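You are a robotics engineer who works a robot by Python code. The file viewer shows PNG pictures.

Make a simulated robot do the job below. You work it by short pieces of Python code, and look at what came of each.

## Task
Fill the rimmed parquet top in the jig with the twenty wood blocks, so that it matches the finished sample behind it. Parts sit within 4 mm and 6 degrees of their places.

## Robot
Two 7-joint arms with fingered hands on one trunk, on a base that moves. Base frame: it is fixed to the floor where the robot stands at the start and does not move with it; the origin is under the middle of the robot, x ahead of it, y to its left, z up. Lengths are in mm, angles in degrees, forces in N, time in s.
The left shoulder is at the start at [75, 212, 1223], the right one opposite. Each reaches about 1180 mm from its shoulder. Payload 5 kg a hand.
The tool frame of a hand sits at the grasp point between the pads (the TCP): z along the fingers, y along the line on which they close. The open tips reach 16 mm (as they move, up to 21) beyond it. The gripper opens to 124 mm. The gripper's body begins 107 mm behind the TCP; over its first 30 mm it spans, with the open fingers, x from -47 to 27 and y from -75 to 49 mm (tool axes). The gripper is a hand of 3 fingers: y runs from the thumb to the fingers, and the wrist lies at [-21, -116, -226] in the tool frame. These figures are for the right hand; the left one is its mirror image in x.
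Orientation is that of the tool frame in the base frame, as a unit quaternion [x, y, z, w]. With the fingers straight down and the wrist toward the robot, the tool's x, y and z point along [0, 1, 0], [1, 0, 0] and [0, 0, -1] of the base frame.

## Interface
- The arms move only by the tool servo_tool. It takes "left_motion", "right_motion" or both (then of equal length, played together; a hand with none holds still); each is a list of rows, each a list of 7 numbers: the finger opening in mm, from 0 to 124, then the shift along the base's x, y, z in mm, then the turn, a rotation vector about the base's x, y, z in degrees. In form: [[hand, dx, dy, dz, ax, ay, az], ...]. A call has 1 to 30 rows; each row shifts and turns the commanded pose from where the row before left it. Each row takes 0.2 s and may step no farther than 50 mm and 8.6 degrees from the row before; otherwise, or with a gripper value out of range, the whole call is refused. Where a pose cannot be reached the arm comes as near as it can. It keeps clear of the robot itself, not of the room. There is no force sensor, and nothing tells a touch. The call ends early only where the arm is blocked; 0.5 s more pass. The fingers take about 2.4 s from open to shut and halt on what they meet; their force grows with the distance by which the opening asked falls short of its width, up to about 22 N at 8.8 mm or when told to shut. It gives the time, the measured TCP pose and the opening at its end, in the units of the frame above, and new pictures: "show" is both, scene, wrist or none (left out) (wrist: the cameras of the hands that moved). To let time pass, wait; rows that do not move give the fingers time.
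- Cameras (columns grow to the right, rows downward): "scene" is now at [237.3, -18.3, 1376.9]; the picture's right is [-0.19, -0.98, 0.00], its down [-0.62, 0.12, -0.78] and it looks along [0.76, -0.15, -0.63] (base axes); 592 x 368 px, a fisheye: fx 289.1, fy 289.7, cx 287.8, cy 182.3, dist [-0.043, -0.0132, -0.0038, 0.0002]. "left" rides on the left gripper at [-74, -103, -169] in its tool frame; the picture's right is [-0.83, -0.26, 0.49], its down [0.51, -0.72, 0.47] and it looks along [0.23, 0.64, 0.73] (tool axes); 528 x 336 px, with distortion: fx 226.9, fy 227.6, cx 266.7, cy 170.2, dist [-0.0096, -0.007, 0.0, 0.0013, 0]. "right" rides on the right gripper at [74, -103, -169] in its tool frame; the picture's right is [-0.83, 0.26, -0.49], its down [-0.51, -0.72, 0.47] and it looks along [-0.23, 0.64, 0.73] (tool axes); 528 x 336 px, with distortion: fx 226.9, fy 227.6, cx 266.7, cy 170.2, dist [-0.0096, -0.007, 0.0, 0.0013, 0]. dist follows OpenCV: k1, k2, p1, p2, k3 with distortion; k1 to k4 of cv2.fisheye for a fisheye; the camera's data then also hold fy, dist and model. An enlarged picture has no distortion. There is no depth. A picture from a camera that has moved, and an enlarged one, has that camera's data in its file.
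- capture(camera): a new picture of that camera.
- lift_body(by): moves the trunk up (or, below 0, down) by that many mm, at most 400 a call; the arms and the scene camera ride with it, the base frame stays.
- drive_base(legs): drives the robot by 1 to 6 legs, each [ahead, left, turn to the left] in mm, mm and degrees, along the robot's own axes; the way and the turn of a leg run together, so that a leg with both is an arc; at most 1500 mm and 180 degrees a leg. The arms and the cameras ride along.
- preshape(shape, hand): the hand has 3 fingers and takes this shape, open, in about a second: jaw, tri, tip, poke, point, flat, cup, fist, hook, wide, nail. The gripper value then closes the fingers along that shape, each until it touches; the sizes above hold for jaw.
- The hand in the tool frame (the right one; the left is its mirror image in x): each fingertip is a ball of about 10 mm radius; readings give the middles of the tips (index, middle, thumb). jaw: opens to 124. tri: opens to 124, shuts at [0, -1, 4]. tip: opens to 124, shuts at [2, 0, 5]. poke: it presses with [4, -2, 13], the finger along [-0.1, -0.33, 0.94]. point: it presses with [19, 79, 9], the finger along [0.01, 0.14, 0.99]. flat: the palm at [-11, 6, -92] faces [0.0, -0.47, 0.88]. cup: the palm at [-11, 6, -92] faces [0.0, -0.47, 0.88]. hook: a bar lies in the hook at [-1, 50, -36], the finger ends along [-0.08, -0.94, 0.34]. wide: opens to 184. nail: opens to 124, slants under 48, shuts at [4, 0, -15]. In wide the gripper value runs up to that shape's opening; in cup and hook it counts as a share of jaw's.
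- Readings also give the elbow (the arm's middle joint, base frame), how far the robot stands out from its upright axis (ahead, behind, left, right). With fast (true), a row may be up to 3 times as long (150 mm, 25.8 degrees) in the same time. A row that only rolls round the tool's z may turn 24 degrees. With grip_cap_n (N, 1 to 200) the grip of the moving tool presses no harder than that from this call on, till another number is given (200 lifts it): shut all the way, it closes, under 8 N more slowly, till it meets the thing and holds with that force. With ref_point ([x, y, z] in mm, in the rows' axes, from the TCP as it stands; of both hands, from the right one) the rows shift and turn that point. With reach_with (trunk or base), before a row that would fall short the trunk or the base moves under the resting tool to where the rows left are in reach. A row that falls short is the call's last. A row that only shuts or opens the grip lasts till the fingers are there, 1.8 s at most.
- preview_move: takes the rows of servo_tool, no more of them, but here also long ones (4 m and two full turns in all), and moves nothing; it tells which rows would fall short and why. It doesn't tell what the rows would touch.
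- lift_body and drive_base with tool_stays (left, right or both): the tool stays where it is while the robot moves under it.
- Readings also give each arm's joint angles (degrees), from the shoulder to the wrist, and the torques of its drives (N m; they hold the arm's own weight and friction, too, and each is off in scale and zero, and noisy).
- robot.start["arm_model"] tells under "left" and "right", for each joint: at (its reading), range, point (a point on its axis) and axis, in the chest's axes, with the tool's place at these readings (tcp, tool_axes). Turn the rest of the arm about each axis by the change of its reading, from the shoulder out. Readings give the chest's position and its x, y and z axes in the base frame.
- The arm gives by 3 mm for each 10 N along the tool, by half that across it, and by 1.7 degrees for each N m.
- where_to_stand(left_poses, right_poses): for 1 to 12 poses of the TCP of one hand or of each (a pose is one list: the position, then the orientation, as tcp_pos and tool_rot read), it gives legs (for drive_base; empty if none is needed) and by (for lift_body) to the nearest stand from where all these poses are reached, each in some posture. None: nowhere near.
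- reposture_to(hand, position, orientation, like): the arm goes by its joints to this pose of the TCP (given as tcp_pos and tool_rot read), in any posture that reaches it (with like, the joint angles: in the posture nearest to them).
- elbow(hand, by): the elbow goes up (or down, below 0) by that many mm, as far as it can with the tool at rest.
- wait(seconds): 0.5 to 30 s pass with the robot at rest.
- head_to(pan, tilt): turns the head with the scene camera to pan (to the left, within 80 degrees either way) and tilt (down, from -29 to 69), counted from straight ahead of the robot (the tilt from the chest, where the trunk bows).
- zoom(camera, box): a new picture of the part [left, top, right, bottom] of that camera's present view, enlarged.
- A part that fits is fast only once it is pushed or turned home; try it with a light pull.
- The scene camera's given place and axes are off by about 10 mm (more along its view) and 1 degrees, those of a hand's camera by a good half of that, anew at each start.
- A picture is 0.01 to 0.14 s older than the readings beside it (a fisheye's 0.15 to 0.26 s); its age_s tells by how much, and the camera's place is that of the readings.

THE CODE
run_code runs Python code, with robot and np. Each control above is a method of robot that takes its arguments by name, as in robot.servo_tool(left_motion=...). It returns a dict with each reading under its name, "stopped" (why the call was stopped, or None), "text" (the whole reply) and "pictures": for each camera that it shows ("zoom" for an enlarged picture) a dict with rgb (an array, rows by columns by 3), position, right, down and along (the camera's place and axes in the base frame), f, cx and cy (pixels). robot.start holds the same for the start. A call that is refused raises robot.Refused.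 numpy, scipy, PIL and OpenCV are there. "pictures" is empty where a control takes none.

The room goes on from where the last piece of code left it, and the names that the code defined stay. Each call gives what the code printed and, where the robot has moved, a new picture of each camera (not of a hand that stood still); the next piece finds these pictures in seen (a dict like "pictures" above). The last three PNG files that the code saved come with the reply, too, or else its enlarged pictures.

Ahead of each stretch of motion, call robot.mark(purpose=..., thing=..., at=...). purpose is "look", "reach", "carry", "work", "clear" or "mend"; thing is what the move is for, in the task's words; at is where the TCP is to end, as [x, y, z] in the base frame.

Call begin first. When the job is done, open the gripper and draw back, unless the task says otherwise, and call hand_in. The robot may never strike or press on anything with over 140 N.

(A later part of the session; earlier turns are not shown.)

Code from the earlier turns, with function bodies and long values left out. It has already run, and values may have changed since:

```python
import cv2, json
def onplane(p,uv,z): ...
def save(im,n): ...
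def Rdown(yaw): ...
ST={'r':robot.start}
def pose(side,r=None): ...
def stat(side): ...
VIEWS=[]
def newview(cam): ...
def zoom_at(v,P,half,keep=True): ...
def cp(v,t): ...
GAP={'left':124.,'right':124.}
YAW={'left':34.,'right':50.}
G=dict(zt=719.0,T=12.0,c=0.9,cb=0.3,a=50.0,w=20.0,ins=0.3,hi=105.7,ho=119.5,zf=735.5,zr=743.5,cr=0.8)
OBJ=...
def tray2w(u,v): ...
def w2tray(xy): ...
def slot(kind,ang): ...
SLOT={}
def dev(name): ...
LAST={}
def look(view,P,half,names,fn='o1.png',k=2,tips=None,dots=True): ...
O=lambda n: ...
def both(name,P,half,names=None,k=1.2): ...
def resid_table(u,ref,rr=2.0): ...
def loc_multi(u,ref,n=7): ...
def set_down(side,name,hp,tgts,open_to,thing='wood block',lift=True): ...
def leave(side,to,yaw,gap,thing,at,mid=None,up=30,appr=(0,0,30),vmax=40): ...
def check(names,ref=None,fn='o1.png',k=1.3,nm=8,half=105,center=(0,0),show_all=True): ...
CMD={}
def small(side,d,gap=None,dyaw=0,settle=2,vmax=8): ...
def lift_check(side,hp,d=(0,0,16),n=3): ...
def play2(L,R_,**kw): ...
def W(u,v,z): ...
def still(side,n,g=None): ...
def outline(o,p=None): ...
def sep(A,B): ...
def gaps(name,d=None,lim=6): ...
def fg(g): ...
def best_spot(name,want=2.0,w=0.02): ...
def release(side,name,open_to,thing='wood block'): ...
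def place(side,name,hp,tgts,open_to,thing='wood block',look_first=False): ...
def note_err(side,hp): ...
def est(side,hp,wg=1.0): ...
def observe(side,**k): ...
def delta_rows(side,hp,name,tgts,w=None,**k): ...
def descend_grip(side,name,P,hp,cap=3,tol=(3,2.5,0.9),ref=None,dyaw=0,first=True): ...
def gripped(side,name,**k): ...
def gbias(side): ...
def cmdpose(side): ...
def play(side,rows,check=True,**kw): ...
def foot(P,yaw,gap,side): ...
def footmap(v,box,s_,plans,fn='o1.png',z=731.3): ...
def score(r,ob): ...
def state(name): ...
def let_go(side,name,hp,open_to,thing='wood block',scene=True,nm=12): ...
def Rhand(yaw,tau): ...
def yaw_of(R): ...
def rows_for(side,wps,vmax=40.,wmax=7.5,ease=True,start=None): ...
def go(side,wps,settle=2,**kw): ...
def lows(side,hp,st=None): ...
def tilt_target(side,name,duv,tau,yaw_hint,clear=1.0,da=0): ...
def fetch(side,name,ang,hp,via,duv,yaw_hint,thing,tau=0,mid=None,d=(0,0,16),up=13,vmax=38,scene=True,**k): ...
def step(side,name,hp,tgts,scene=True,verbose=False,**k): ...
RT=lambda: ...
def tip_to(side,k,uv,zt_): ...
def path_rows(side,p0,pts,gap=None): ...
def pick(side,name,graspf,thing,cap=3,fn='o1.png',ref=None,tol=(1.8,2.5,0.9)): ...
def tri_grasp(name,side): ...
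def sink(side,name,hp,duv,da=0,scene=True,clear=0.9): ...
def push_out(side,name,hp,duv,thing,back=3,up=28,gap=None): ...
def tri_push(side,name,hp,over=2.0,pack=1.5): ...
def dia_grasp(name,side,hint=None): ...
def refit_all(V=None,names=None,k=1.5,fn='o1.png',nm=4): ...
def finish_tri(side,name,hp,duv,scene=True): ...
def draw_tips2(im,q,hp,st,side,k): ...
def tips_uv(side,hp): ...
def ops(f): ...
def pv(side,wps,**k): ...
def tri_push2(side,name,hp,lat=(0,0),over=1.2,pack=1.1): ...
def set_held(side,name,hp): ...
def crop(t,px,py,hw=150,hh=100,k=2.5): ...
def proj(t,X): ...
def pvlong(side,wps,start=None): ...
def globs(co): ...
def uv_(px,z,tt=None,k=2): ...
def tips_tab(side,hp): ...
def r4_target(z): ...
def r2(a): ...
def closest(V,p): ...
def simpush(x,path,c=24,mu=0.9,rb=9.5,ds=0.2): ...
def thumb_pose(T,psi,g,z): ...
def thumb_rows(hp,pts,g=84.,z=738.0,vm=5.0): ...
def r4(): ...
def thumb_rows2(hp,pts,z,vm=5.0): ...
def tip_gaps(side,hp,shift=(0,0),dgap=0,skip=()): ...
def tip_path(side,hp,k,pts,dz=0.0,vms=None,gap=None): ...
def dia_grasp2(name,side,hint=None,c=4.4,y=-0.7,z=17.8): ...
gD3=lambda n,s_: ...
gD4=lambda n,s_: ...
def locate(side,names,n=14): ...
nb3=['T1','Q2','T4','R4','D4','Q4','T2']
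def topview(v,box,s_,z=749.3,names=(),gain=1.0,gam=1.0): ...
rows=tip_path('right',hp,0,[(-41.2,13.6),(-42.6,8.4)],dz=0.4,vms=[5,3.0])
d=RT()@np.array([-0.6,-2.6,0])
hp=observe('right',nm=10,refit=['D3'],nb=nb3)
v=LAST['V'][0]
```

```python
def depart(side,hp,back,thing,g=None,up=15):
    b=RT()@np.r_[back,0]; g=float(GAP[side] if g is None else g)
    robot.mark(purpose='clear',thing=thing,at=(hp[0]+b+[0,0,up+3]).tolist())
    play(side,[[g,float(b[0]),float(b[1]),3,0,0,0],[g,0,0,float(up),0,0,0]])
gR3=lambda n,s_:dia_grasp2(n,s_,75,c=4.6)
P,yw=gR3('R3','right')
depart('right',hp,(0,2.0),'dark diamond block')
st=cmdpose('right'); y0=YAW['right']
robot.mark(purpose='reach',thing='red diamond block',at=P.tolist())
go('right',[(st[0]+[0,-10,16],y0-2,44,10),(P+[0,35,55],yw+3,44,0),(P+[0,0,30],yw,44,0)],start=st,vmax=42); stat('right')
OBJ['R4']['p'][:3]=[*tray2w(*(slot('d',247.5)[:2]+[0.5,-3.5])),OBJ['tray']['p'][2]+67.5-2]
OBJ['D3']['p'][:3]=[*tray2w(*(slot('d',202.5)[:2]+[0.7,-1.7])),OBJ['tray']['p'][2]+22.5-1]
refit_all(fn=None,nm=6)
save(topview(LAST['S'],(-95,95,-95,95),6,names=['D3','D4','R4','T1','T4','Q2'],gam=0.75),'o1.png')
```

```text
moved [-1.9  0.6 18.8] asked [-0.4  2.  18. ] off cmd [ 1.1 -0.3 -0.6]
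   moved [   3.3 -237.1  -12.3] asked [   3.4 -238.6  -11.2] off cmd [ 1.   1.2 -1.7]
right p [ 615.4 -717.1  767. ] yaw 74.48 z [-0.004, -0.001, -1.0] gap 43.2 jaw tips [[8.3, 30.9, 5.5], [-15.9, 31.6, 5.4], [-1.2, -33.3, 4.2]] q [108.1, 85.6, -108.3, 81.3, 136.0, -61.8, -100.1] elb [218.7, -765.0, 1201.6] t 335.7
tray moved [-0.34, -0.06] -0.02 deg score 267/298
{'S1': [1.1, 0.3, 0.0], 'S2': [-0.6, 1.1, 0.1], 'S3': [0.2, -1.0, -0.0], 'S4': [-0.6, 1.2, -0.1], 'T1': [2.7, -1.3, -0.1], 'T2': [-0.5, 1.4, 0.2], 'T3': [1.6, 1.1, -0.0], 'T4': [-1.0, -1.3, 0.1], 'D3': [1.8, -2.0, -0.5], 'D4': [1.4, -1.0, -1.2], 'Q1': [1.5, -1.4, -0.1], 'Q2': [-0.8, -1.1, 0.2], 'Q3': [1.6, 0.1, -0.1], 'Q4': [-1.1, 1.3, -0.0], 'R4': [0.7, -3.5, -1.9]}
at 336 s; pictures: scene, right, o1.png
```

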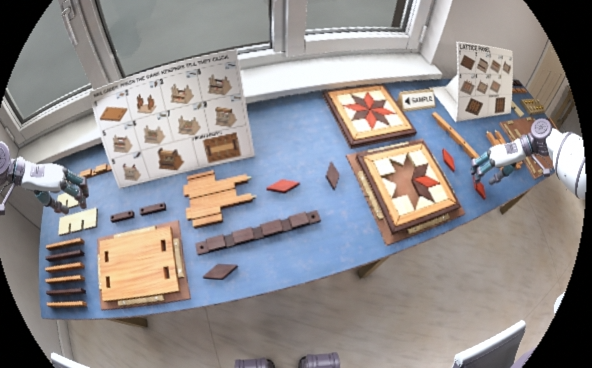

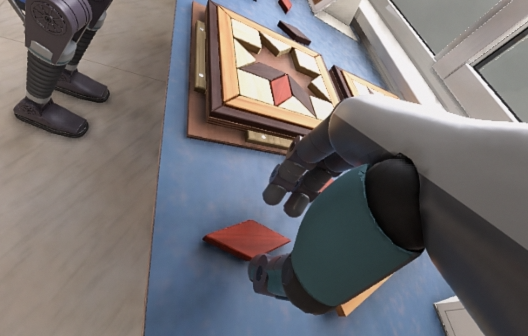

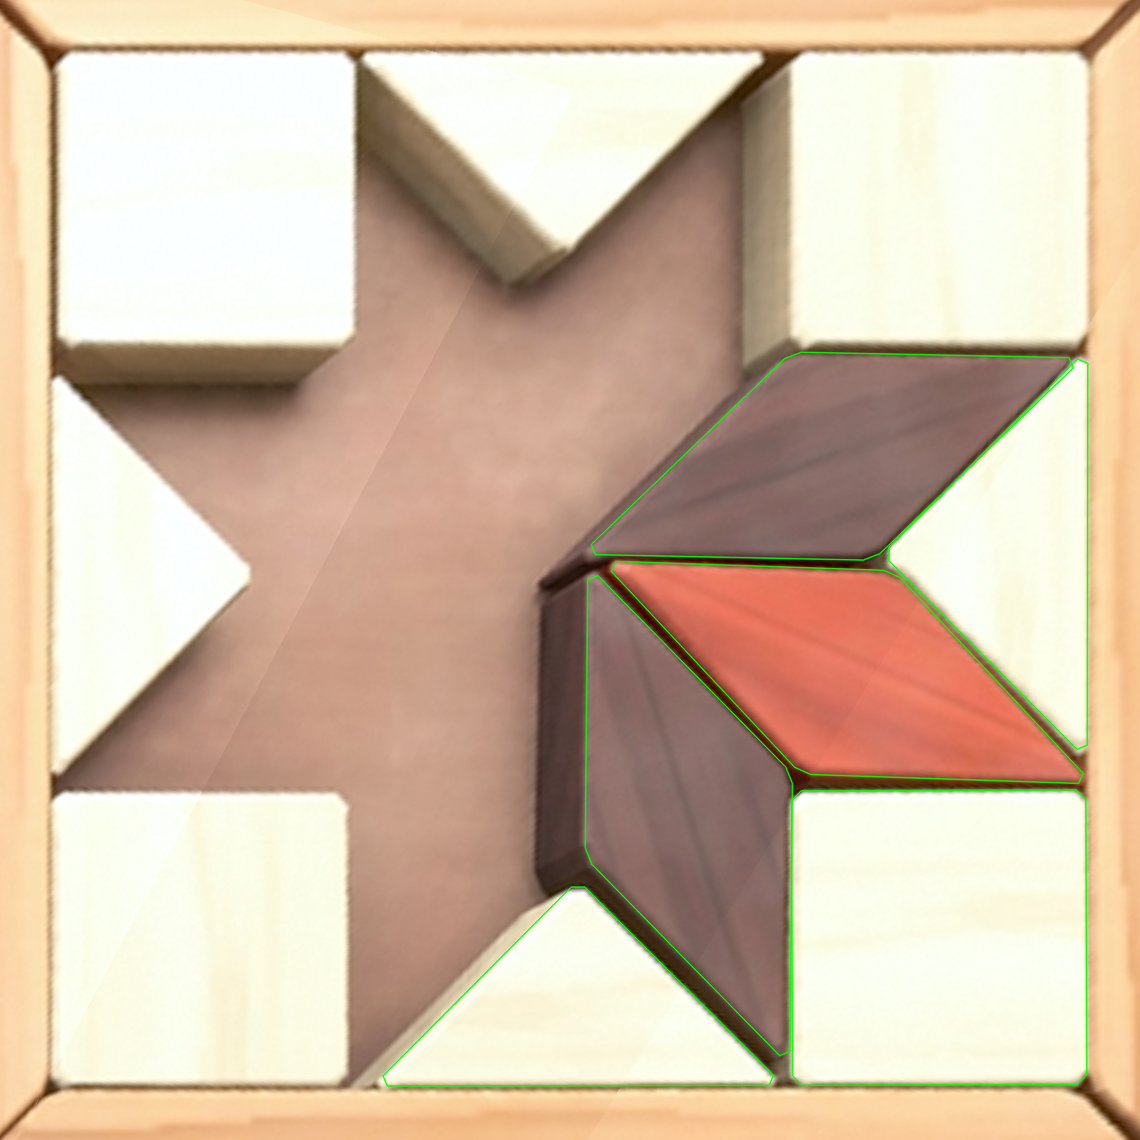

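```python
def inhand(side,name,hp):
    m=1 if side=='right' else -1
    return hp[1].T@(np.r_[OBJ[name]['p'][:2],G['zt']]-hp[0]),(OBJ[name]['p'][2]+67.5*m-yaw_of(hp[1])+90)%180-90
def pick2(side,name,thing,c=4.4,z=17.8,hint=None,ref=(),bias=(3.6,1.0,-1.3),zr=(16.6,18.9),cr=1.9,fn='o1.png'):
    hp=locate(side,[name]+list(ref)); P,yw=dia_grasp2(name,side,hint,c=c,z=z); robot.mark(purpose='reach',thing=thing,at=P.tolist())
    now=hp[0]-CMD[side]; ex=hp[0]-pose(side)[0]; exp_=0.35*now+0.65*(np.array(bias)+ex*[1,1,0]); exp_[2]=0.5*(pose(side)[0]-CMD[side])[2]+0.5*bias[2]
    small(side,P-CMD[side]-exp_,dyaw=(yw-yaw_of(hp[1])+180)%360-180)
    for it in range(3):
        hp=locate(side,[name]+list(ref)); t_,da=inhand(side,name,hp); zz=0.5*(t_[2]+pose(side)[0][2]-G['zt']); print(' in hand',t_,'z %.1f da %.1f'%(zz,da))
        if abs(t_[0]*(1 if side=='right' else -1)-c)<cr and abs(t_[1]+0.7)<2.6 and zr[0]<zz<zr[1]: break
        if it==2 or np.abs(t_[:2]).max()>11: raise RuntimeError('not settled')
        e=np.array([t_[0]-c*(1 if side=='right' else -1),t_[1]+0.7,zz-z]); e[:2]*=0.6
        small(side,hp[1]@e)
    play(side,still(side,2,0.),grip_cap_n=3); stat(side)
    return gripped(side,name,spread=(1.5,1.5,2.5,0,0,0),fn=fn,nm=12,ref=list(ref))
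hp=pick2('right','R3','red diamond block',c=4.6)
```

```text
located 44 ex [-0.1 -0.  -0.   0.9 -0.7 -1.3] [ 616.3 -718.   765.7] yaw 74.5
   moved [  0.8   0.  -29.1] asked [ -0.2   0.5 -30.1] off cmd [ 2.   0.7 -0.7]
 located 40 ex [ 0.  -0.   0.   0.7 -0.  -0.4] [ 617.  -717.1  737.6] yaw 73.9
 in hand [ 3.7 -1.  18.3] z 18.4 da 0.5
right p [ 616.2 -717.   738. ] yaw 73.90 z [-0.004, -0.001, -1.0] gap 31.8 jaw tips [[7.8, 26.3, 5.2], [-15.8, 24.8, 6.1], [-0.1, -27.5, 3.8]] q [104.9, 83.9, -108.7, 79.5, 138.4, -59.2, -102.7] elb [233.1, -763.4, 1195.3] t 338.0
   R3 score 29.8/35 [612.45, -715.66, 4.6] sd [0.15, 0.08, 0.21]
   R3 score 15.8/20 [617.03, -717.06, 4.84] sd [0.31, 0.13, 0.44]
 view 241 [] 0 ex [0.0, 0.0, 0.0] hand [ 616.2 -717.   738. ] in hand [ 3.9  0.3 18.7] angle -69.3
at 338 s; pictures: scene, right, o1.png
```

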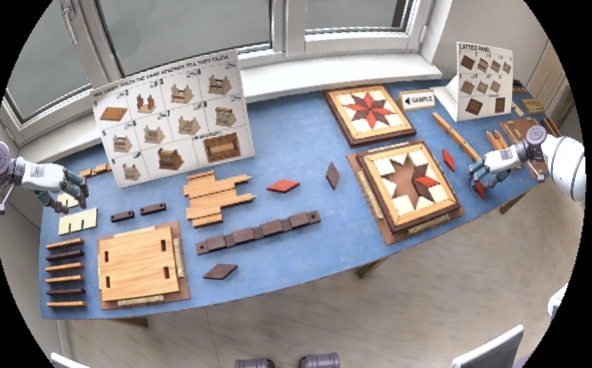

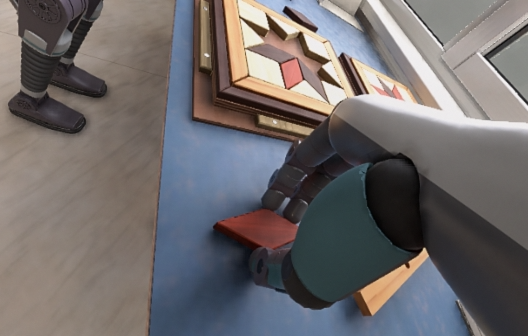

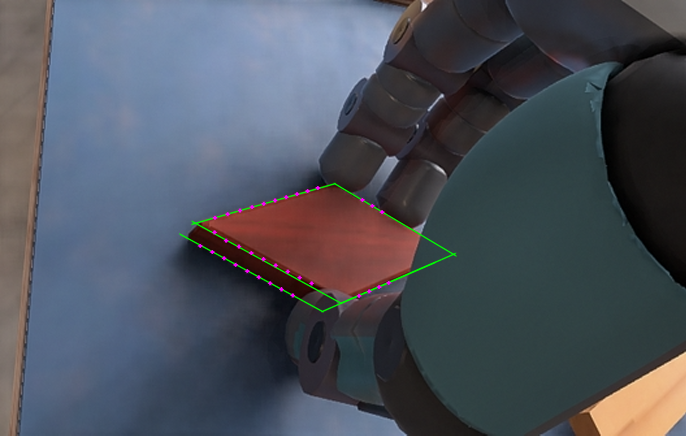

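```python
SLOT['R3']=157.5; tR3=(1.4,-0.7)
print(fg(gaps('R3',np.array([*tR3,0]))))
Pt,ywt,h=tilt_target('right','R3',tR3,12,56); print(Pt,ywt,h,lows('right',(Pt,Rhand(ywt,12))),tip_gaps('right',(Pt,Rhand(ywt,12)),skip=['R3']))
nb_=['Q4','T4','T2','Q2','Q3','D3']
hp=fetch('right','R3',157.5,hp,[(0,0,26,0),(-3,40,50,-3)],tR3,56,'red diamond block',tau=12,up=14,nb=nb_)
print(state('R3'),fg(gaps('R3')))
both('R3',[*tray2w(-35,15),752],55)
```

```text
{'S2': 5.4, 'T4': 3.0, 'D3': 2.2, 'D4': 5.9, 'Q4': 2.9}
[ 604.7 -443.3  761.1] 57.936801795664145 5.589570249819076 [13.6  1. ] [{'Q4': np.float64(2.1)}, {}, {'T4': np.float64(-10.0), 'D3': np.float64(-6.5)}]
to [ 604.7 -443.3  761.1] 57.9 h 5.6
   moved [ 0.3  0.1 16.4] asked [ 0.  0. 16.] off cmd [ 2.3  0.9 -0.2]
 gap 31.8 -> 31.0
   moved [-13.7 272.5  22.4] asked [-12.9 273.8  22. ] off cmd [ 1.5 -0.3  0.2]
right p [ 602.8 -444.4  776.8] yaw 58.36 z [-0.112, -0.175, -0.978] gap 33.0 jaw tips [[9.2, 24.5, 4.4], [-15.8, 24.8, 6.1], [0.3, -27.0, 2.9]] q [109.7, 80.8, -107.9, 119.4, 85.3, -44.2, -22.4] elb [264.4, -757.2, 1194.6] t 341.9
 view 242 right ex [0.0, -0.1, 0.1, -0.4, -0.3, -0.2] ref 125/145 {'R3': '23/35', 'Q4': '31/33', 'T4': '30/32', 'T2': '22/23', 'Q2': '13/14', 'D3': '7/9'}
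 view 243 scene ex [0.0, 0.1, 0.0, 0.1, 0.6, 1.7] ref 139/162 {'R3': '34/40', 'Q4': '39/44', 'T4': '28/29', 'T2': '33/35', 'Q2': '23/25', 'Q3': '48/53', 'D3': '15/16'}
 hand [ 602.7 -444.4  776.7] yaw 58.48 tilt [-0.109, -0.175] true-cmd [ 1.4 -0.3  0.1]
  nb {'Q4': [-1.1, 1.4, 0.0], 'T4': [-1.0, -1.3, 0.1], 'T2': [-0.7, 1.4, 0.1], 'Q2': [-0.9, -1.1, -0.0], 'Q3': [1.4, 0.2, -0.2], 'D3': [1.8, -2.2, -0.1]}
  R3 [597.5, -444.3, -10.7, 759.8, -11.2, 5.5] sd [0.21, 0.16, 0.2, 0.21, 0.68, 0.38] dev [-0.63, -0.32, 0.62] over floor 22.7
  in hand [ 4.5  0.9 17.1] {'S2': 3.3, 'T4': 1.5, 'D3': 2.8, 'Q4': 2.6}
 lows [29.1 17. ]
[-0.6 -0.3  0.6 22.7] {'S2': 3.3, 'T4': 1.5, 'D3': 2.8, 'Q4': 2.6}
at 342 s; pictures: scene, right, o1.png
```

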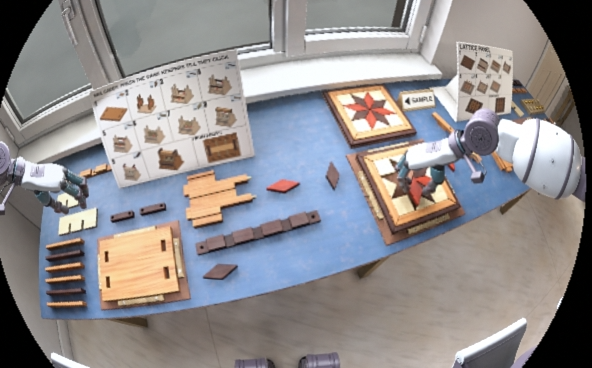

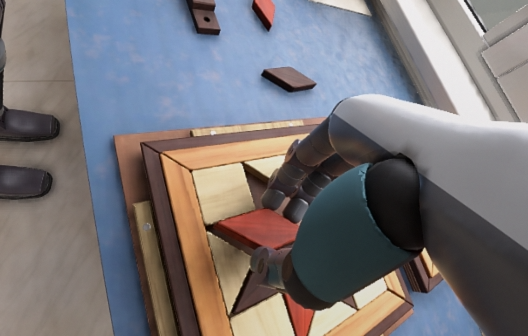

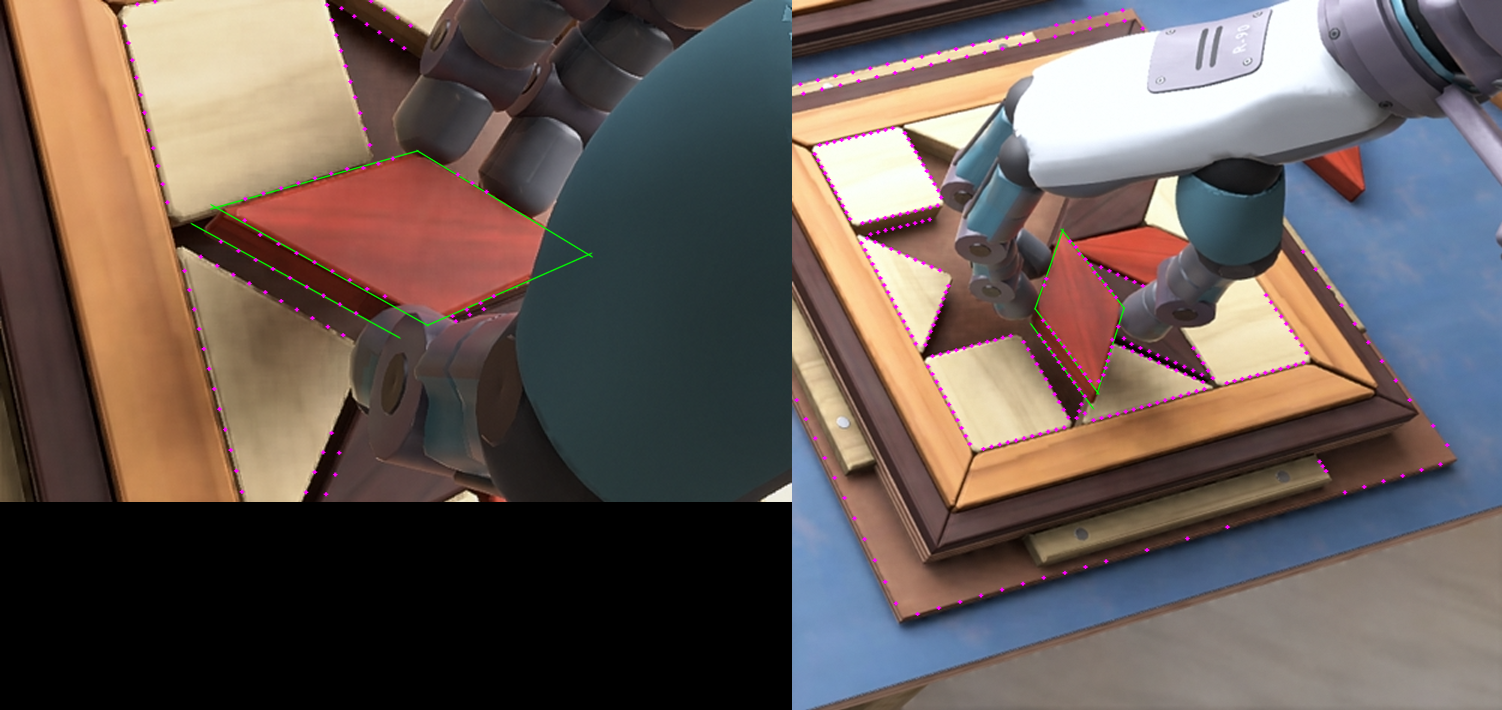

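```python
hp=step('right','R3',hp,[(0.3,-0.7,0.2,17.5),(0.3,-0.7,0.2,12.5)],nb=nb_)
print(fg(gaps('R3')),tip_gaps('right',hp,skip=['R3']))
both('R3',[*tray2w(-35,15),750],45,k=0.9)
```

```text
moved [  3.4  -1.1 -12.4] asked [  1.   -0.2 -10.2] off cmd [ 3.9 -1.2 -2.1]
  in hand [ 4.1  0.1 17.5] {'T4': 2.5, 'D3': 0.9, 'D4': 3.9, 'Q4': 4.9, 'R4': 5.3}
 -> [2.81, -2.44, 0.67, 10.1] tilt [-11.7, 4.9] TCPz 764.4 lows [16.8  4.6] true-cmd [ 4.3 -0.6 -2.1]
{'T4': 2.5, 'D3': 0.9, 'D4': 3.9, 'Q4': 4.9, 'R4': 5.3} [{'Q4': np.float64(1.6)}, {}, {'T4': np.float64(-9.5), 'D3': np.float64(-8.3)}]
at 343 s; pictures: scene, right, o1.png
```

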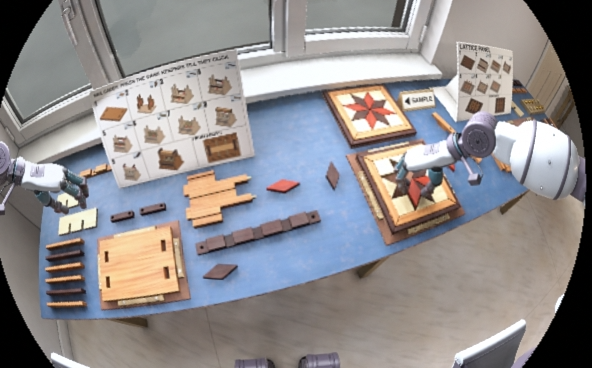

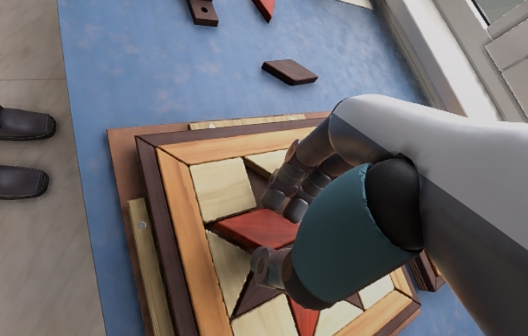

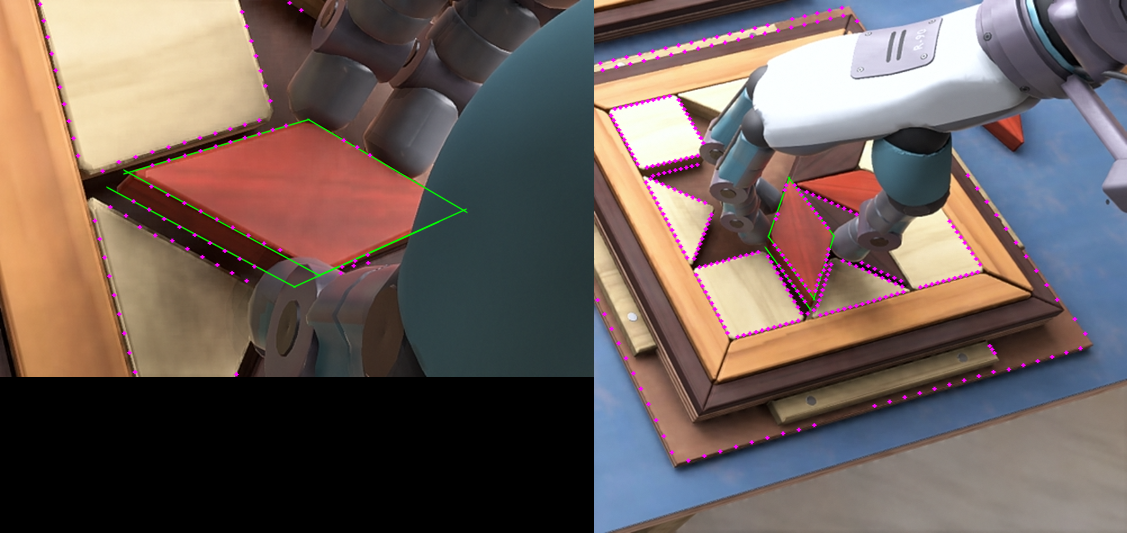

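```python
hp=step('right','R3',hp,[(2.8,-1.3,0.3,6.6)],nb=nb_)
g=gaps('R3'); print(fg(g),tip_gaps('right',hp,skip=['R3'])); assert min(g.values())>0.3
hp=let_go('right','R3',hp,41,'red diamond block')
print(fg(gaps('R3')),tips_uv('right',hp).round(1),lows('right',hp),tip_gaps('right',hp))
save(np.hstack([topview(u_,(-95,20,-40,60),6,names=['R3','D3','T4','Q4','D4'],gam=0.7) for u_ in LAST['V']]),'o1.png')
```

```text
moved [-0.5  2.4 -1.7] asked [-0.2  1.1 -3.5] off cmd [ 3.6  0.1 -0.3]
  in hand [ 5.7  0.3 18.8] {'S2': 5.4, 'T4': 3.8, 'D3': 3.7, 'Q4': 1.9}
 -> [1.36, 0.42, 0.06, 8.1] tilt [-11.6, 4.9] TCPz 763.7 lows [16.1  4. ] true-cmd [ 4.  -0.   0.8]
{'S2': 5.4, 'T4': 3.8, 'D3': 3.7, 'Q4': 1.9} [{'Q4': np.float64(1.6)}, {}, {'T4': np.float64(-10.5), 'D3': np.float64(-6.6)}]
 landed [2.48, 0.55, -2.13] shift in tool [-0.7, 0.9] turn -2.2 (in-hand y was 0.3) {'T4': 4.5, 'D3': 2.2, 'D4': 5.8, 'Q4': 0.2} n 84
{'T4': 4.5, 'D3': 2.2, 'D4': 5.8, 'Q4': 0.2} [[-21.3  44.   15.6]
 [ -3.2  26.   16.1]
 [-57.2  -5.6  30.1]] [17.2  2.9] [{'R3': np.float64(4.2)}, {}, {'T4': np.float64(-10.1), 'R3': np.float64(0.7), 'D3': np.float64(-6.2)}]
at 345 s; pictures: scene, right, o1.png
```

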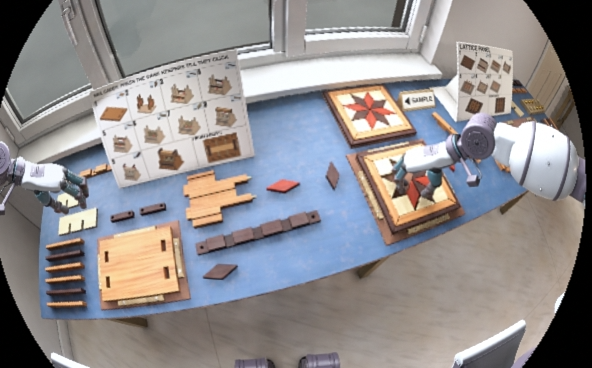

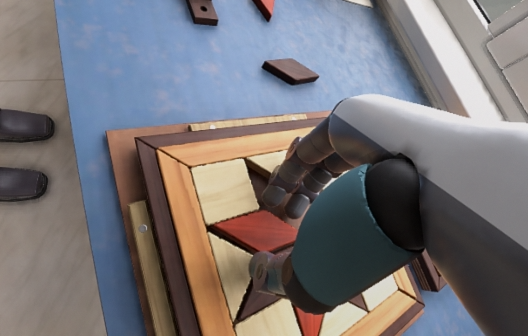

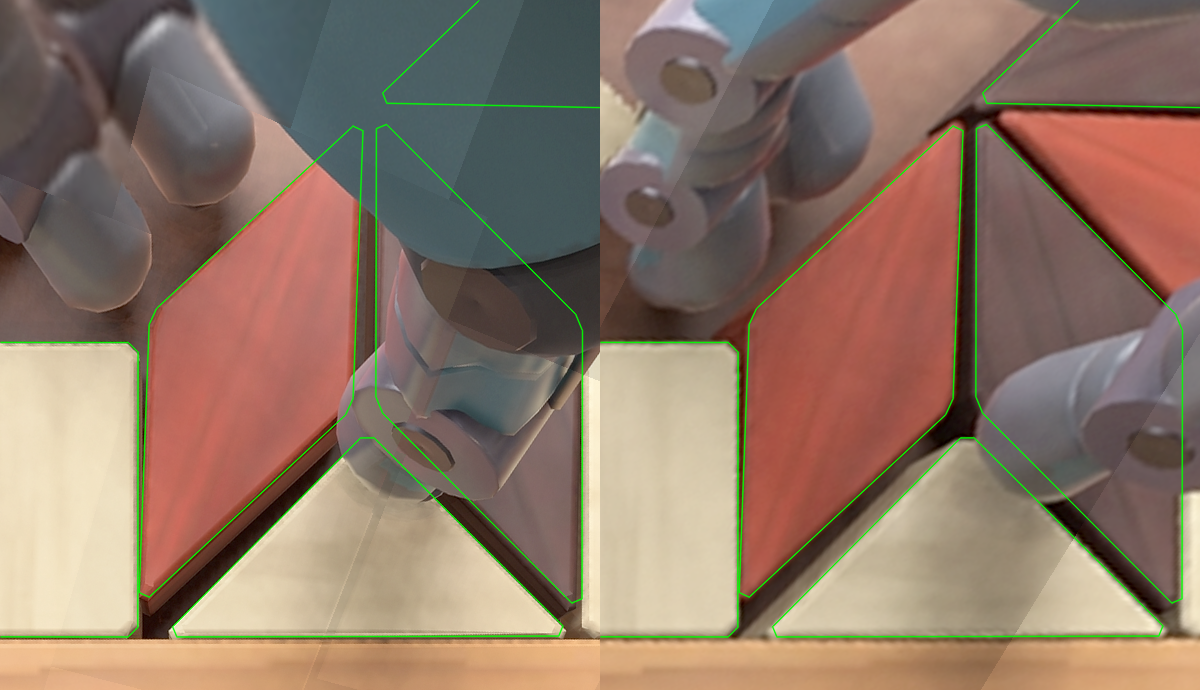

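```python
rows=tip_path('right',hp,0,[(-19.0,37.4),(-25.2,35.9)],dz=-1.0,vms=[7,3.3])
robot.mark(purpose='work',thing='red diamond block: push it home',at=(hp[0]+np.array(rows)[:,1:4].sum(0)).tolist())
play('right',rows+still('right',2))
OBJ['R3']['p'][:3]=[*tray2w(*(slot('d',157.5)[:2]+[-1.3,-0.5])),OBJ['tray']['p'][2]-22.5-0.5]
hp=observe('right',nm=14,refit=['R3'],nb=nb_)
print(fg(gaps('R3')),tips_uv('right',hp).round(1),lows('right',hp),tip_gaps('right',hp))
save(np.hstack([topview(u_,(-95,20,-40,60),6,names=['R3','D3','T4','Q4','D4'],gam=0.7) for u_ in LAST['V']]),'o1.png')
```

```text
moved [-4.3 -8.9 -1.6] asked [-2.3 -8.7 -1. ] off cmd [ 1.6 -0.1 -0.8]
 view 250 right ex [-0.1, -0.2, -0.0, 0.4, 2.2, -0.9] ref 118/136 {'R3': '18/30', 'Q4': '36/44', 'T4': '19/20', 'T2': '24/27', 'Q2': '8/9', 'D3': '4/7'}
 view 251 scene ex [0.0, 0.1, 0.0, 0.1, 0.6, 1.7] ref 138/161 {'R3': '33/35', 'Q4': '39/44', 'T4': '30/31', 'T2': '33/35', 'Q2': '18/19', 'Q3': '48/53', 'D3': '22/25'}
 hand [ 602.4 -450.1  760.6] yaw 57.27 tilt [-0.111, -0.173] true-cmd [ 2.6  1.8 -1.4]
  nb {'Q4': [-1.0, 1.3, 0.0], 'T4': [-0.9, -1.2, 0.3], 'T2': [-0.6, 1.4, 0.1], 'Q2': [-0.7, -1.2, -0.2], 'Q3': [1.5, 0.2, -0.1], 'D3': [2.0, -2.3, -0.2]}
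  R3 [596.5, -445.9, -11.4] sd [0.18, 0.11, 0.18] dev [-1.82, -1.74, -0.04] 
{'S2': 2.1, 'T4': -0.2, 'D3': 1.5, 'Q4': 3.9} [[-26.2  38.   12.3]
 [ -8.2  20.   12.8]
 [-62.2 -11.5  26.8]] [13.9 -0.4] [{'R3': np.float64(1.4), 'Q4': np.float64(0.7)}, {'R3': np.float64(1.4)}, {'T4': np.float64(-10.6), 'R3': np.float64(4.0), 'D3': np.float64(-6.8)}]
at 347 s; pictures: scene, right, o1.png
```

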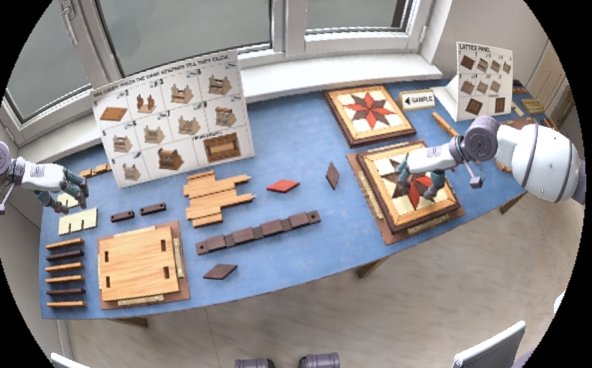

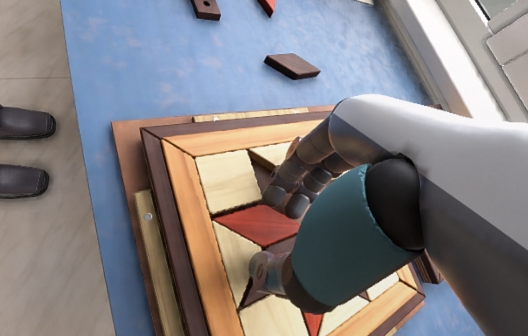

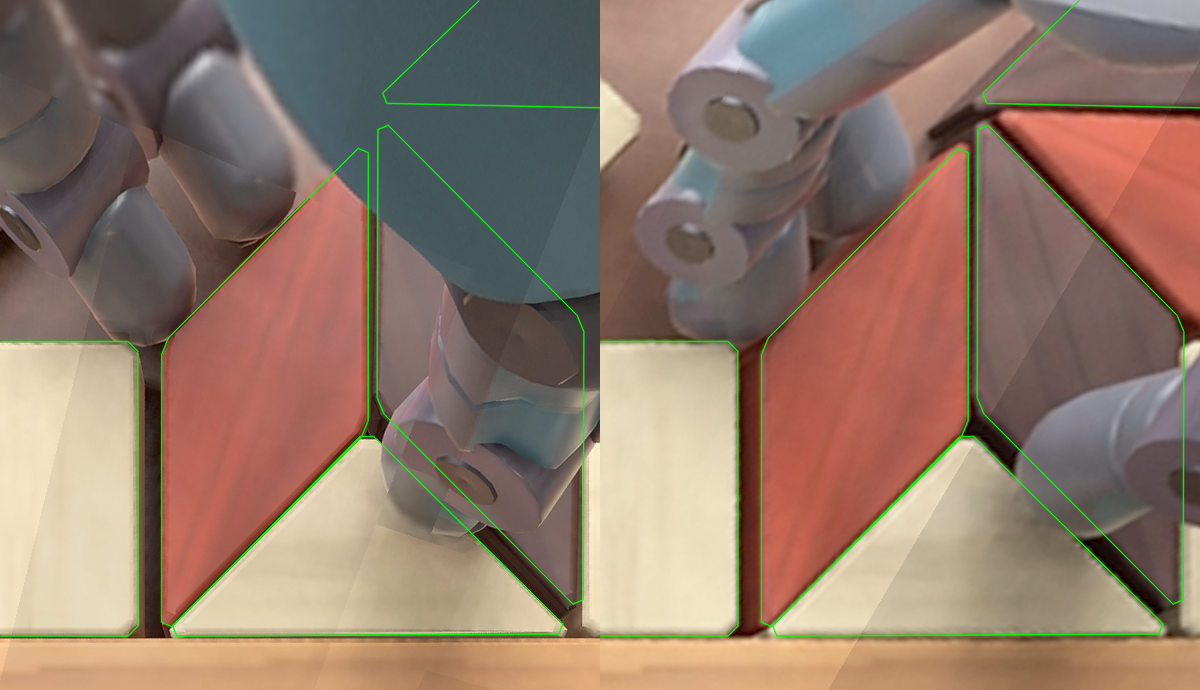

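```python
rows=tip_path('right',hp,0,[(-19.5,37.5),(15.0,1.8)],dz=1.2,vms=[7,18])
robot.mark(purpose='work',thing='dark diamond block: push it home',at=(hp[0]+np.array(rows)[:,1:4].sum(0)).tolist())
play('right',rows+still('right',2))
nb5=['Q4','T4','T2','Q2','Q3','T3','Q1','R3']
hp=observe('right',nm=8,nb=nb5)
print(tips_uv('right',hp).round(1),lows('right',hp),tip_gaps('right',hp))
save(np.hstack([topview(u_,(-50,60,-95,30),5,names=['R3','D3','T1','R4','D4'],gam=0.7) for u_ in LAST['V']]),'o1.png')
```

```text
moved [ 49.7 -26.4   0.2] asked [ 47.4 -27.6   1.2] off cmd [ 3.9  1.1 -1.8]
 view 252 right ex [-0.0, 0.0, 0.1, 0.5, 1.3, -0.4] ref 147/172 {'Q4': '35/44', 'T4': '24/25', 'T2': '41/45', 'Q2': '17/20', 'Q3': '38/43', 'R3': '22/30'}
 view 253 scene ex [0.0, 0.1, 0.1, 0.2, 0.5, 1.2] ref 130/152 {'Q4': '41/44', 'T4': '26/27', 'T2': '34/35', 'Q2': '29/33', 'Q3': '49/53', 'T3': '24/29', 'Q1': '20/21', 'R3': '32/37'}
 hand [ 651.5 -477.1  760.9] yaw 57.45 tilt [-0.116, -0.169] true-cmd [ 4.3  2.4 -2.2]
  nb {'Q4': [-1.0, 1.2, -0.0], 'T4': [-0.9, -1.3, 0.3], 'T2': [-0.6, 1.3, 0.0], 'Q2': [-0.9, -1.3, -0.1], 'Q3': [1.6, 0.2, -0.1], 'T3': [1.7, 0.7, 0.4], 'Q1': [2.0, -1.3, -0.3], 'R3': [-1.9, -1.6, 0.4]}
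[[ 16.8   2.   12.7]
 [ 34.9 -15.9  13.1]
 [-19.  -47.7  27.1]] [14.2  0. ] [{'D4': np.float64(2.8)}, {'D4': np.float64(3.4)}, {'R4': np.float64(4.5)}]
at 348 s; pictures: scene, right, o1.png
```

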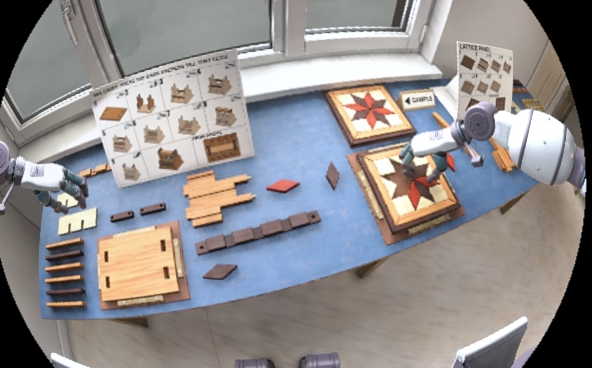

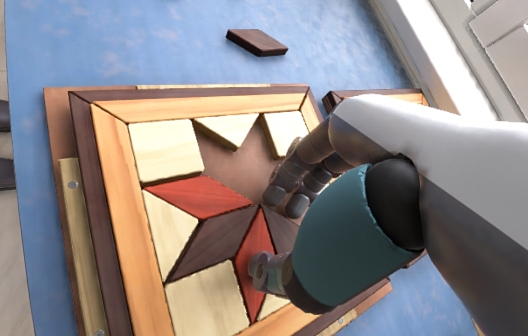

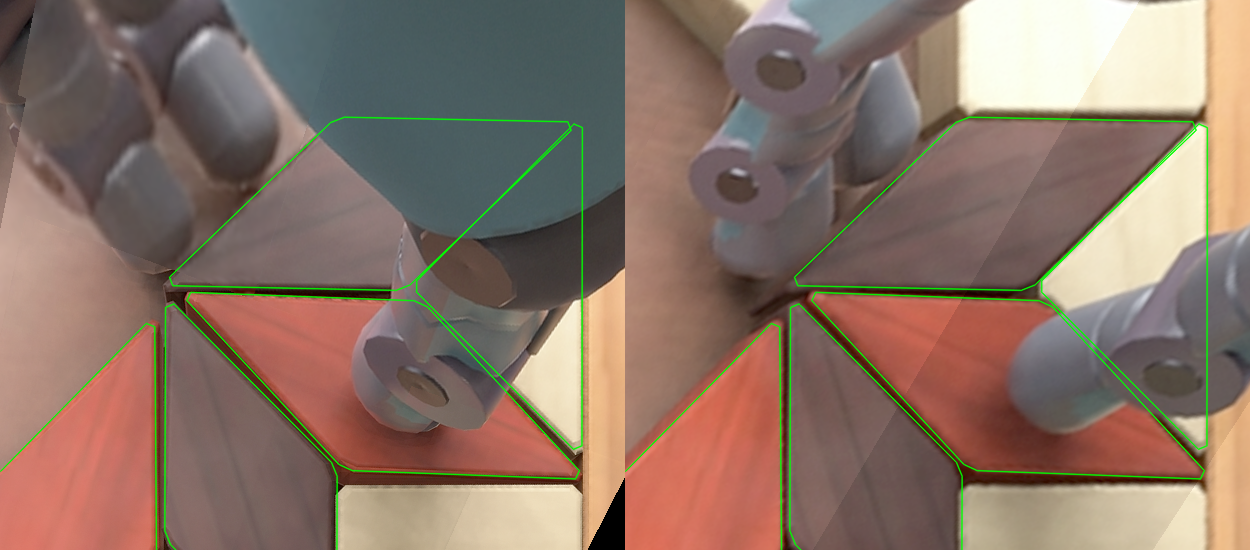

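```python
d=RT()@np.array([-0.5,-7.6,0]); d[2]=0.4
small('right',d,vmax=4)
hp=observe('right',nm=8,nb=nb5)
print(tips_uv('right',hp).round(1),lows('right',hp),tip_gaps('right',hp),ST['r']['right_fingertips'])
save(np.hstack([topview(u_,(-90,60,-95,30),5,names=['R3','D3','T1','R4','D4'],gam=0.7) for u_ in LAST['V']]),'o1.png')
```

```text
moved [-0.3 -7.6  1.8] asked [ 1.  -7.6  0.4] off cmd [ 2.6  1.  -0.4]
 view 254 right ex [0.1, -0.0, 0.0, 0.1, -0.3, -0.2] ref 135/155 {'Q4': '35/44', 'T4': '24/25', 'T2': '41/45', 'Q2': '21/24', 'Q3': '41/46', 'R3': '22/30'}
 view 255 scene ex [-0.0, 0.1, 0.1, -0.1, 0.4, 1.0] ref 133/154 {'Q4': '41/44', 'T4': '24/25', 'T2': '33/35', 'Q2': '29/33', 'Q3': '49/53', 'T3': '25/29', 'Q1': '17/17', 'R3': '31/39'}
 hand [ 650.9 -486.   763. ] yaw 57.54 tilt [-0.114, -0.17] true-cmd [ 2.7  1.2 -0.6]
  nb {'Q4': [-1.0, 1.2, -0.1], 'T4': [-0.9, -1.3, 0.3], 'T2': [-0.5, 1.3, -0.0], 'Q2': [-0.9, -1.4, -0.1], 'Q3': [1.7, 0.2, 0.0], 'T3': [1.6, 0.6, 0.5], 'Q1': [2.1, -1.4, -0.2], 'R3': [-2.0, -1.6, 0.5]}
[[ 14.5  -6.5  14.8]
 [ 32.6 -24.4  15.2]
 [-21.3 -56.3  29.2]] [16.3  2.2] [{'D4': np.float64(-4.8), 'R4': np.float64(2.9)}, {'D4': np.float64(-4.1), 'Q1': np.float64(4.5)}, {'T1': np.float64(3.2), 'Q2': np.float64(4.7), 'R4': np.float64(2.1)}] [[9.3, 30.7, 4.9], [-16.2, 30.1, 4.5], [0.9, -31.7, 3.2]]
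at 349 s; pictures: scene, right, o1.png
```

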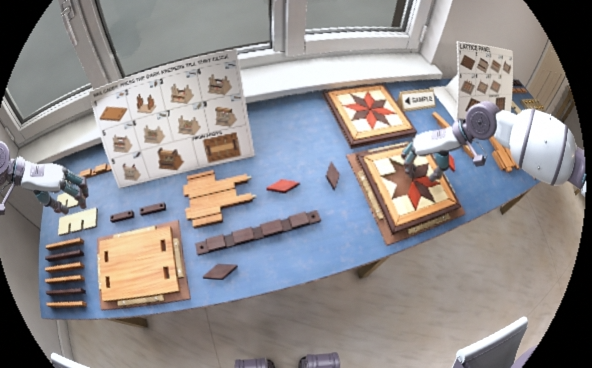

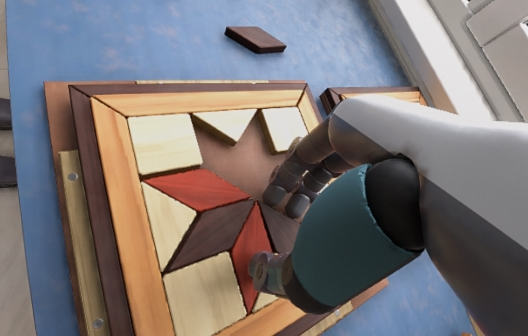

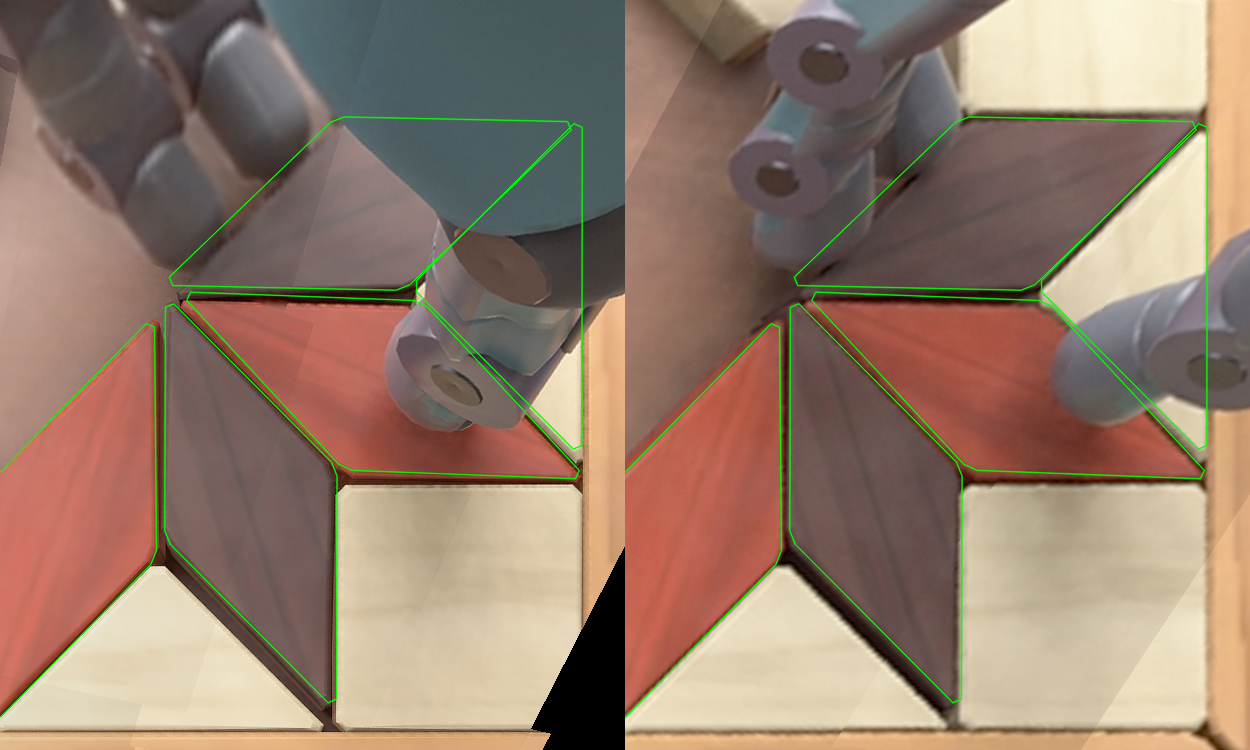

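```python
P,yw=dia_grasp2('D2','right',-4,c=4.6); print(P,yw)
st=cmdpose('right'); st=(st[0]+[1,2,18],st[1]); y0=YAW['right']
for w in([(st[0]+[0,12,18],y0-2,44,10),(np.array([570,-150,805.]),25,44,0),(P+[25,-35,55],yw+4,44,0),(P+[0,0,30],yw,44,0)],):
    print(pv('right',w+[(P,yw,44,0)],start=st,vmax=44))
Pt=np.r_[tray2w(-14,42),762]
print(pvlong('right',w+[(P,yw,44,0),(P+[0,0,45],yw,44,0),(P+[40,-40,65],yw,44,0),(np.array([570,-150,805.]),5,44,0),(Pt+[0,0,30],11,44,12),(Pt,11,44,12)],start=st))
footmap(VIEWS[0],(380,560,-40,180),2.5,[(P,yw,44,'right')],z=731.3)
```

```text
[447.3  52.6 737.1] -4.171299599213938
(18, 'every row is in reach')
(15, 'every row is in reach')
at 349 s; pictures: scene, o1.png
```

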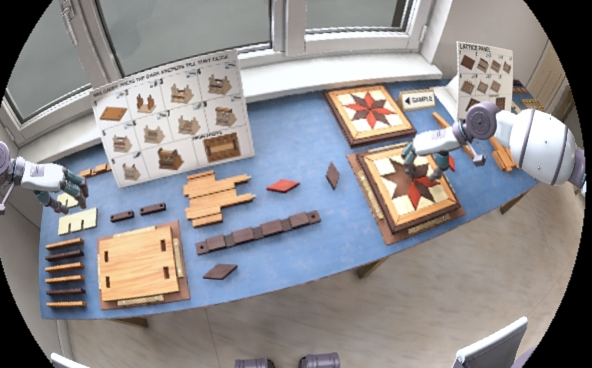

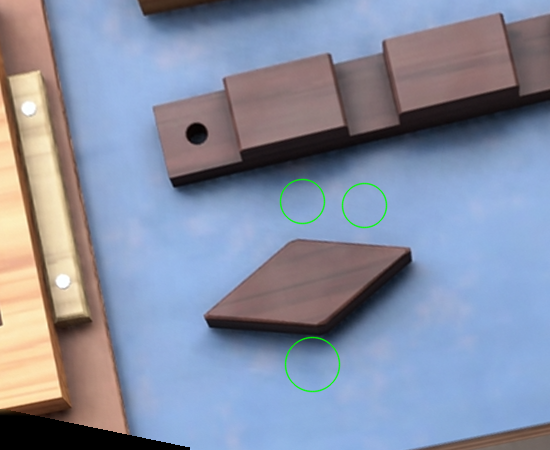

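```python
P,yw=dia_grasp2('D2','right',-4,c=4.6,y=0.5)
depart('right',hp,(1.2,2.0),'dark diamond block')
st=cmdpose('right')
robot.mark(purpose='reach',thing='dark diamond block',at=P.tolist())
go('right',[(st[0]+[0,12,18],y0-2,41,10),(np.array([570,-150,805.]),25,41,0),(P+[22,-35,60],yw+4,41,0),(P+[0,0,34],yw,41,0)],start=st,vmax=44); stat('right')
for n,d_ in(('D4',(0.9,-3,-0.5)),('R4',(-0.5,-3.0,-0.3)),('T1',(0.8,-1.2,0)),('D3',(1.5,-2,0))):
    s_=slot(OBJ[n]['k'],SLOT[n]); OBJ[n]['p'][2]+=d_[2]-dev(n)[2]; OBJ[n]['p'][:2]=tray2w(*(s_[:2]+d_[:2]))
v=newview('right'); t=zoom_at(v,[475,55,731],70); save(cv2.resize(t['rgb'],None,fx=2,fy=2,interpolation=cv2.INTER_CUBIC),'o1.png')
```

```text
moved [ 0.2  1.9 17.9] asked [ 0.8  2.2 18. ] off cmd [ 2.   0.7 -0.5]
   moved [-207.1  538.2   -9.1] asked [-206.5  537.2   -9.4] off cmd [ 1.4  1.7 -0.2]
right p [443.9  54.  772. ] yaw -4.46 z [0.001, 0.001, -1.0] gap 42.5 jaw tips [[9.3, 30.7, 4.9], [-16.2, 30.1, 3.4], [0.9, -31.7, 3.2]] q [94.8, 7.2, -110.9, 132.6, 28.8, -114.6, 128.3] elb [587.8, -315.3, 1022.0] t 353.5
at 354 s; pictures: scene, right, o1.png
```

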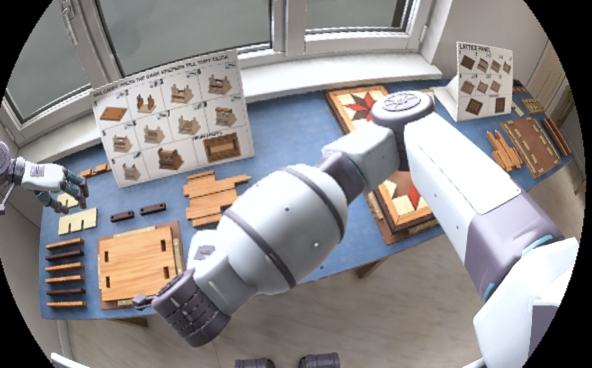

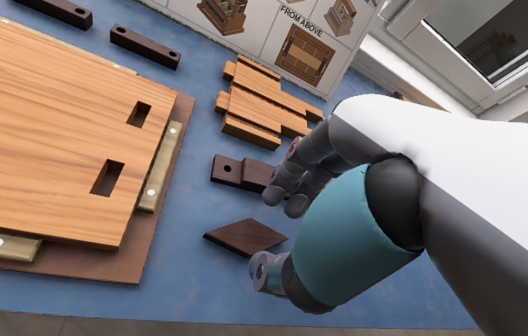

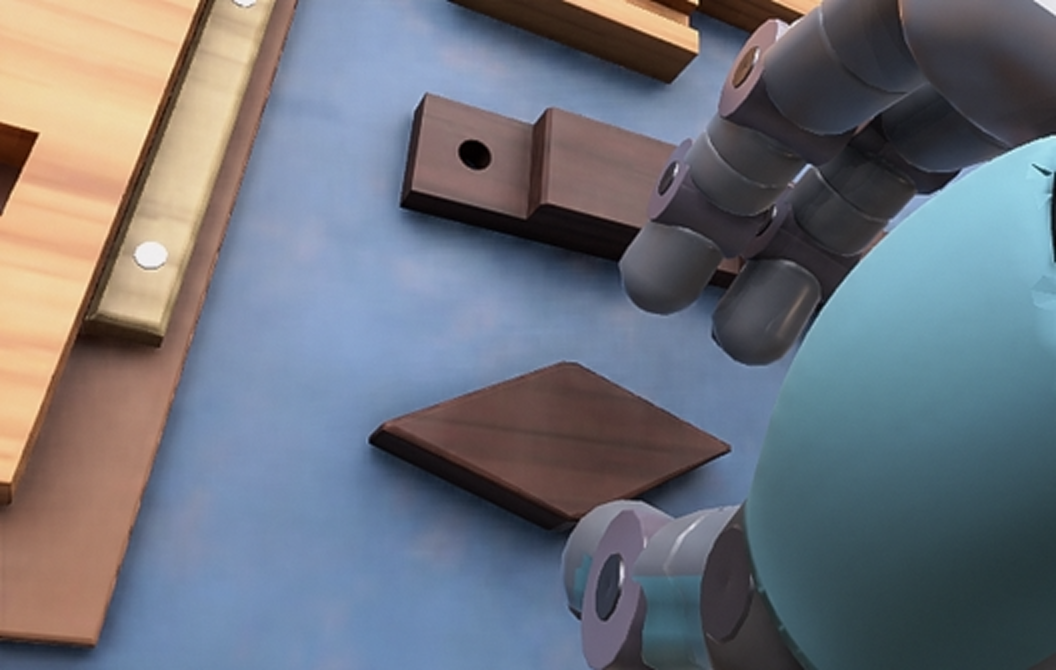

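```python
tc=cp(v,t)
e1=onplane(tc,np.array([(400,207),(615,262)])/2,G['zt']); print(e1)
for z_ in(731,735,739): print(z_,onplane(tc,np.array([(543,205),(635,228)])/2,z_))
hp=observe('right',refit=['D2'],scene=False,nm=14)
P,yw=dia_grasp2('D2','right',-4,c=4.6,y=0.3); R_=Rdown(yw)
n_=np.array([-(e1[1]-e1[0])[1],(e1[1]-e1[0])[0],0]); n_/=np.linalg.norm(n_); n_*=np.sign(n_[0])
for nm_,pt,r_ in(('tip',(9,30.5,5),10),('dip',(9,40,-10),10.5)):
    q_=P+R_@pt; print(nm_,q_,'to bar',(e1[0]-q_)@n_-r_)
look(LAST['V'][0],[*OBJ['D2']['p'][:2],731],55,['D2'],'o1.png',k=1.2)
```

```text
[[490.4 113.8 719.3]
 [503.7  54.5 719.3]]
731 [[502.   82.  731. ]
 [508.6  55.8 731. ]]
735 [[499.1  83.  735. ]
 [505.6  57.3 735. ]]
739 [[496.3  84.  739. ]
 [502.6  58.9 739. ]]
 view 257 right ex [-0.0, -0.0, -0.0, -0.1, -0.3, 0.1] ref 0/0 {'D2': '41/47'}
 hand [443.7  53.6 772.1] yaw -4.47 tilt [0.001, 0.001] true-cmd [ 1.3  1.3 -0. ]
  nb {}
  D2 [447.3, 57.9, 108.1] sd [0.92, 0.92, 0.2]  
tip [477.7  60.  732.1] to bar 14.181964125313183
dip [487.2  59.3 747.1] to bar 4.602428532890206
at 354 s; pictures: o1.png
```

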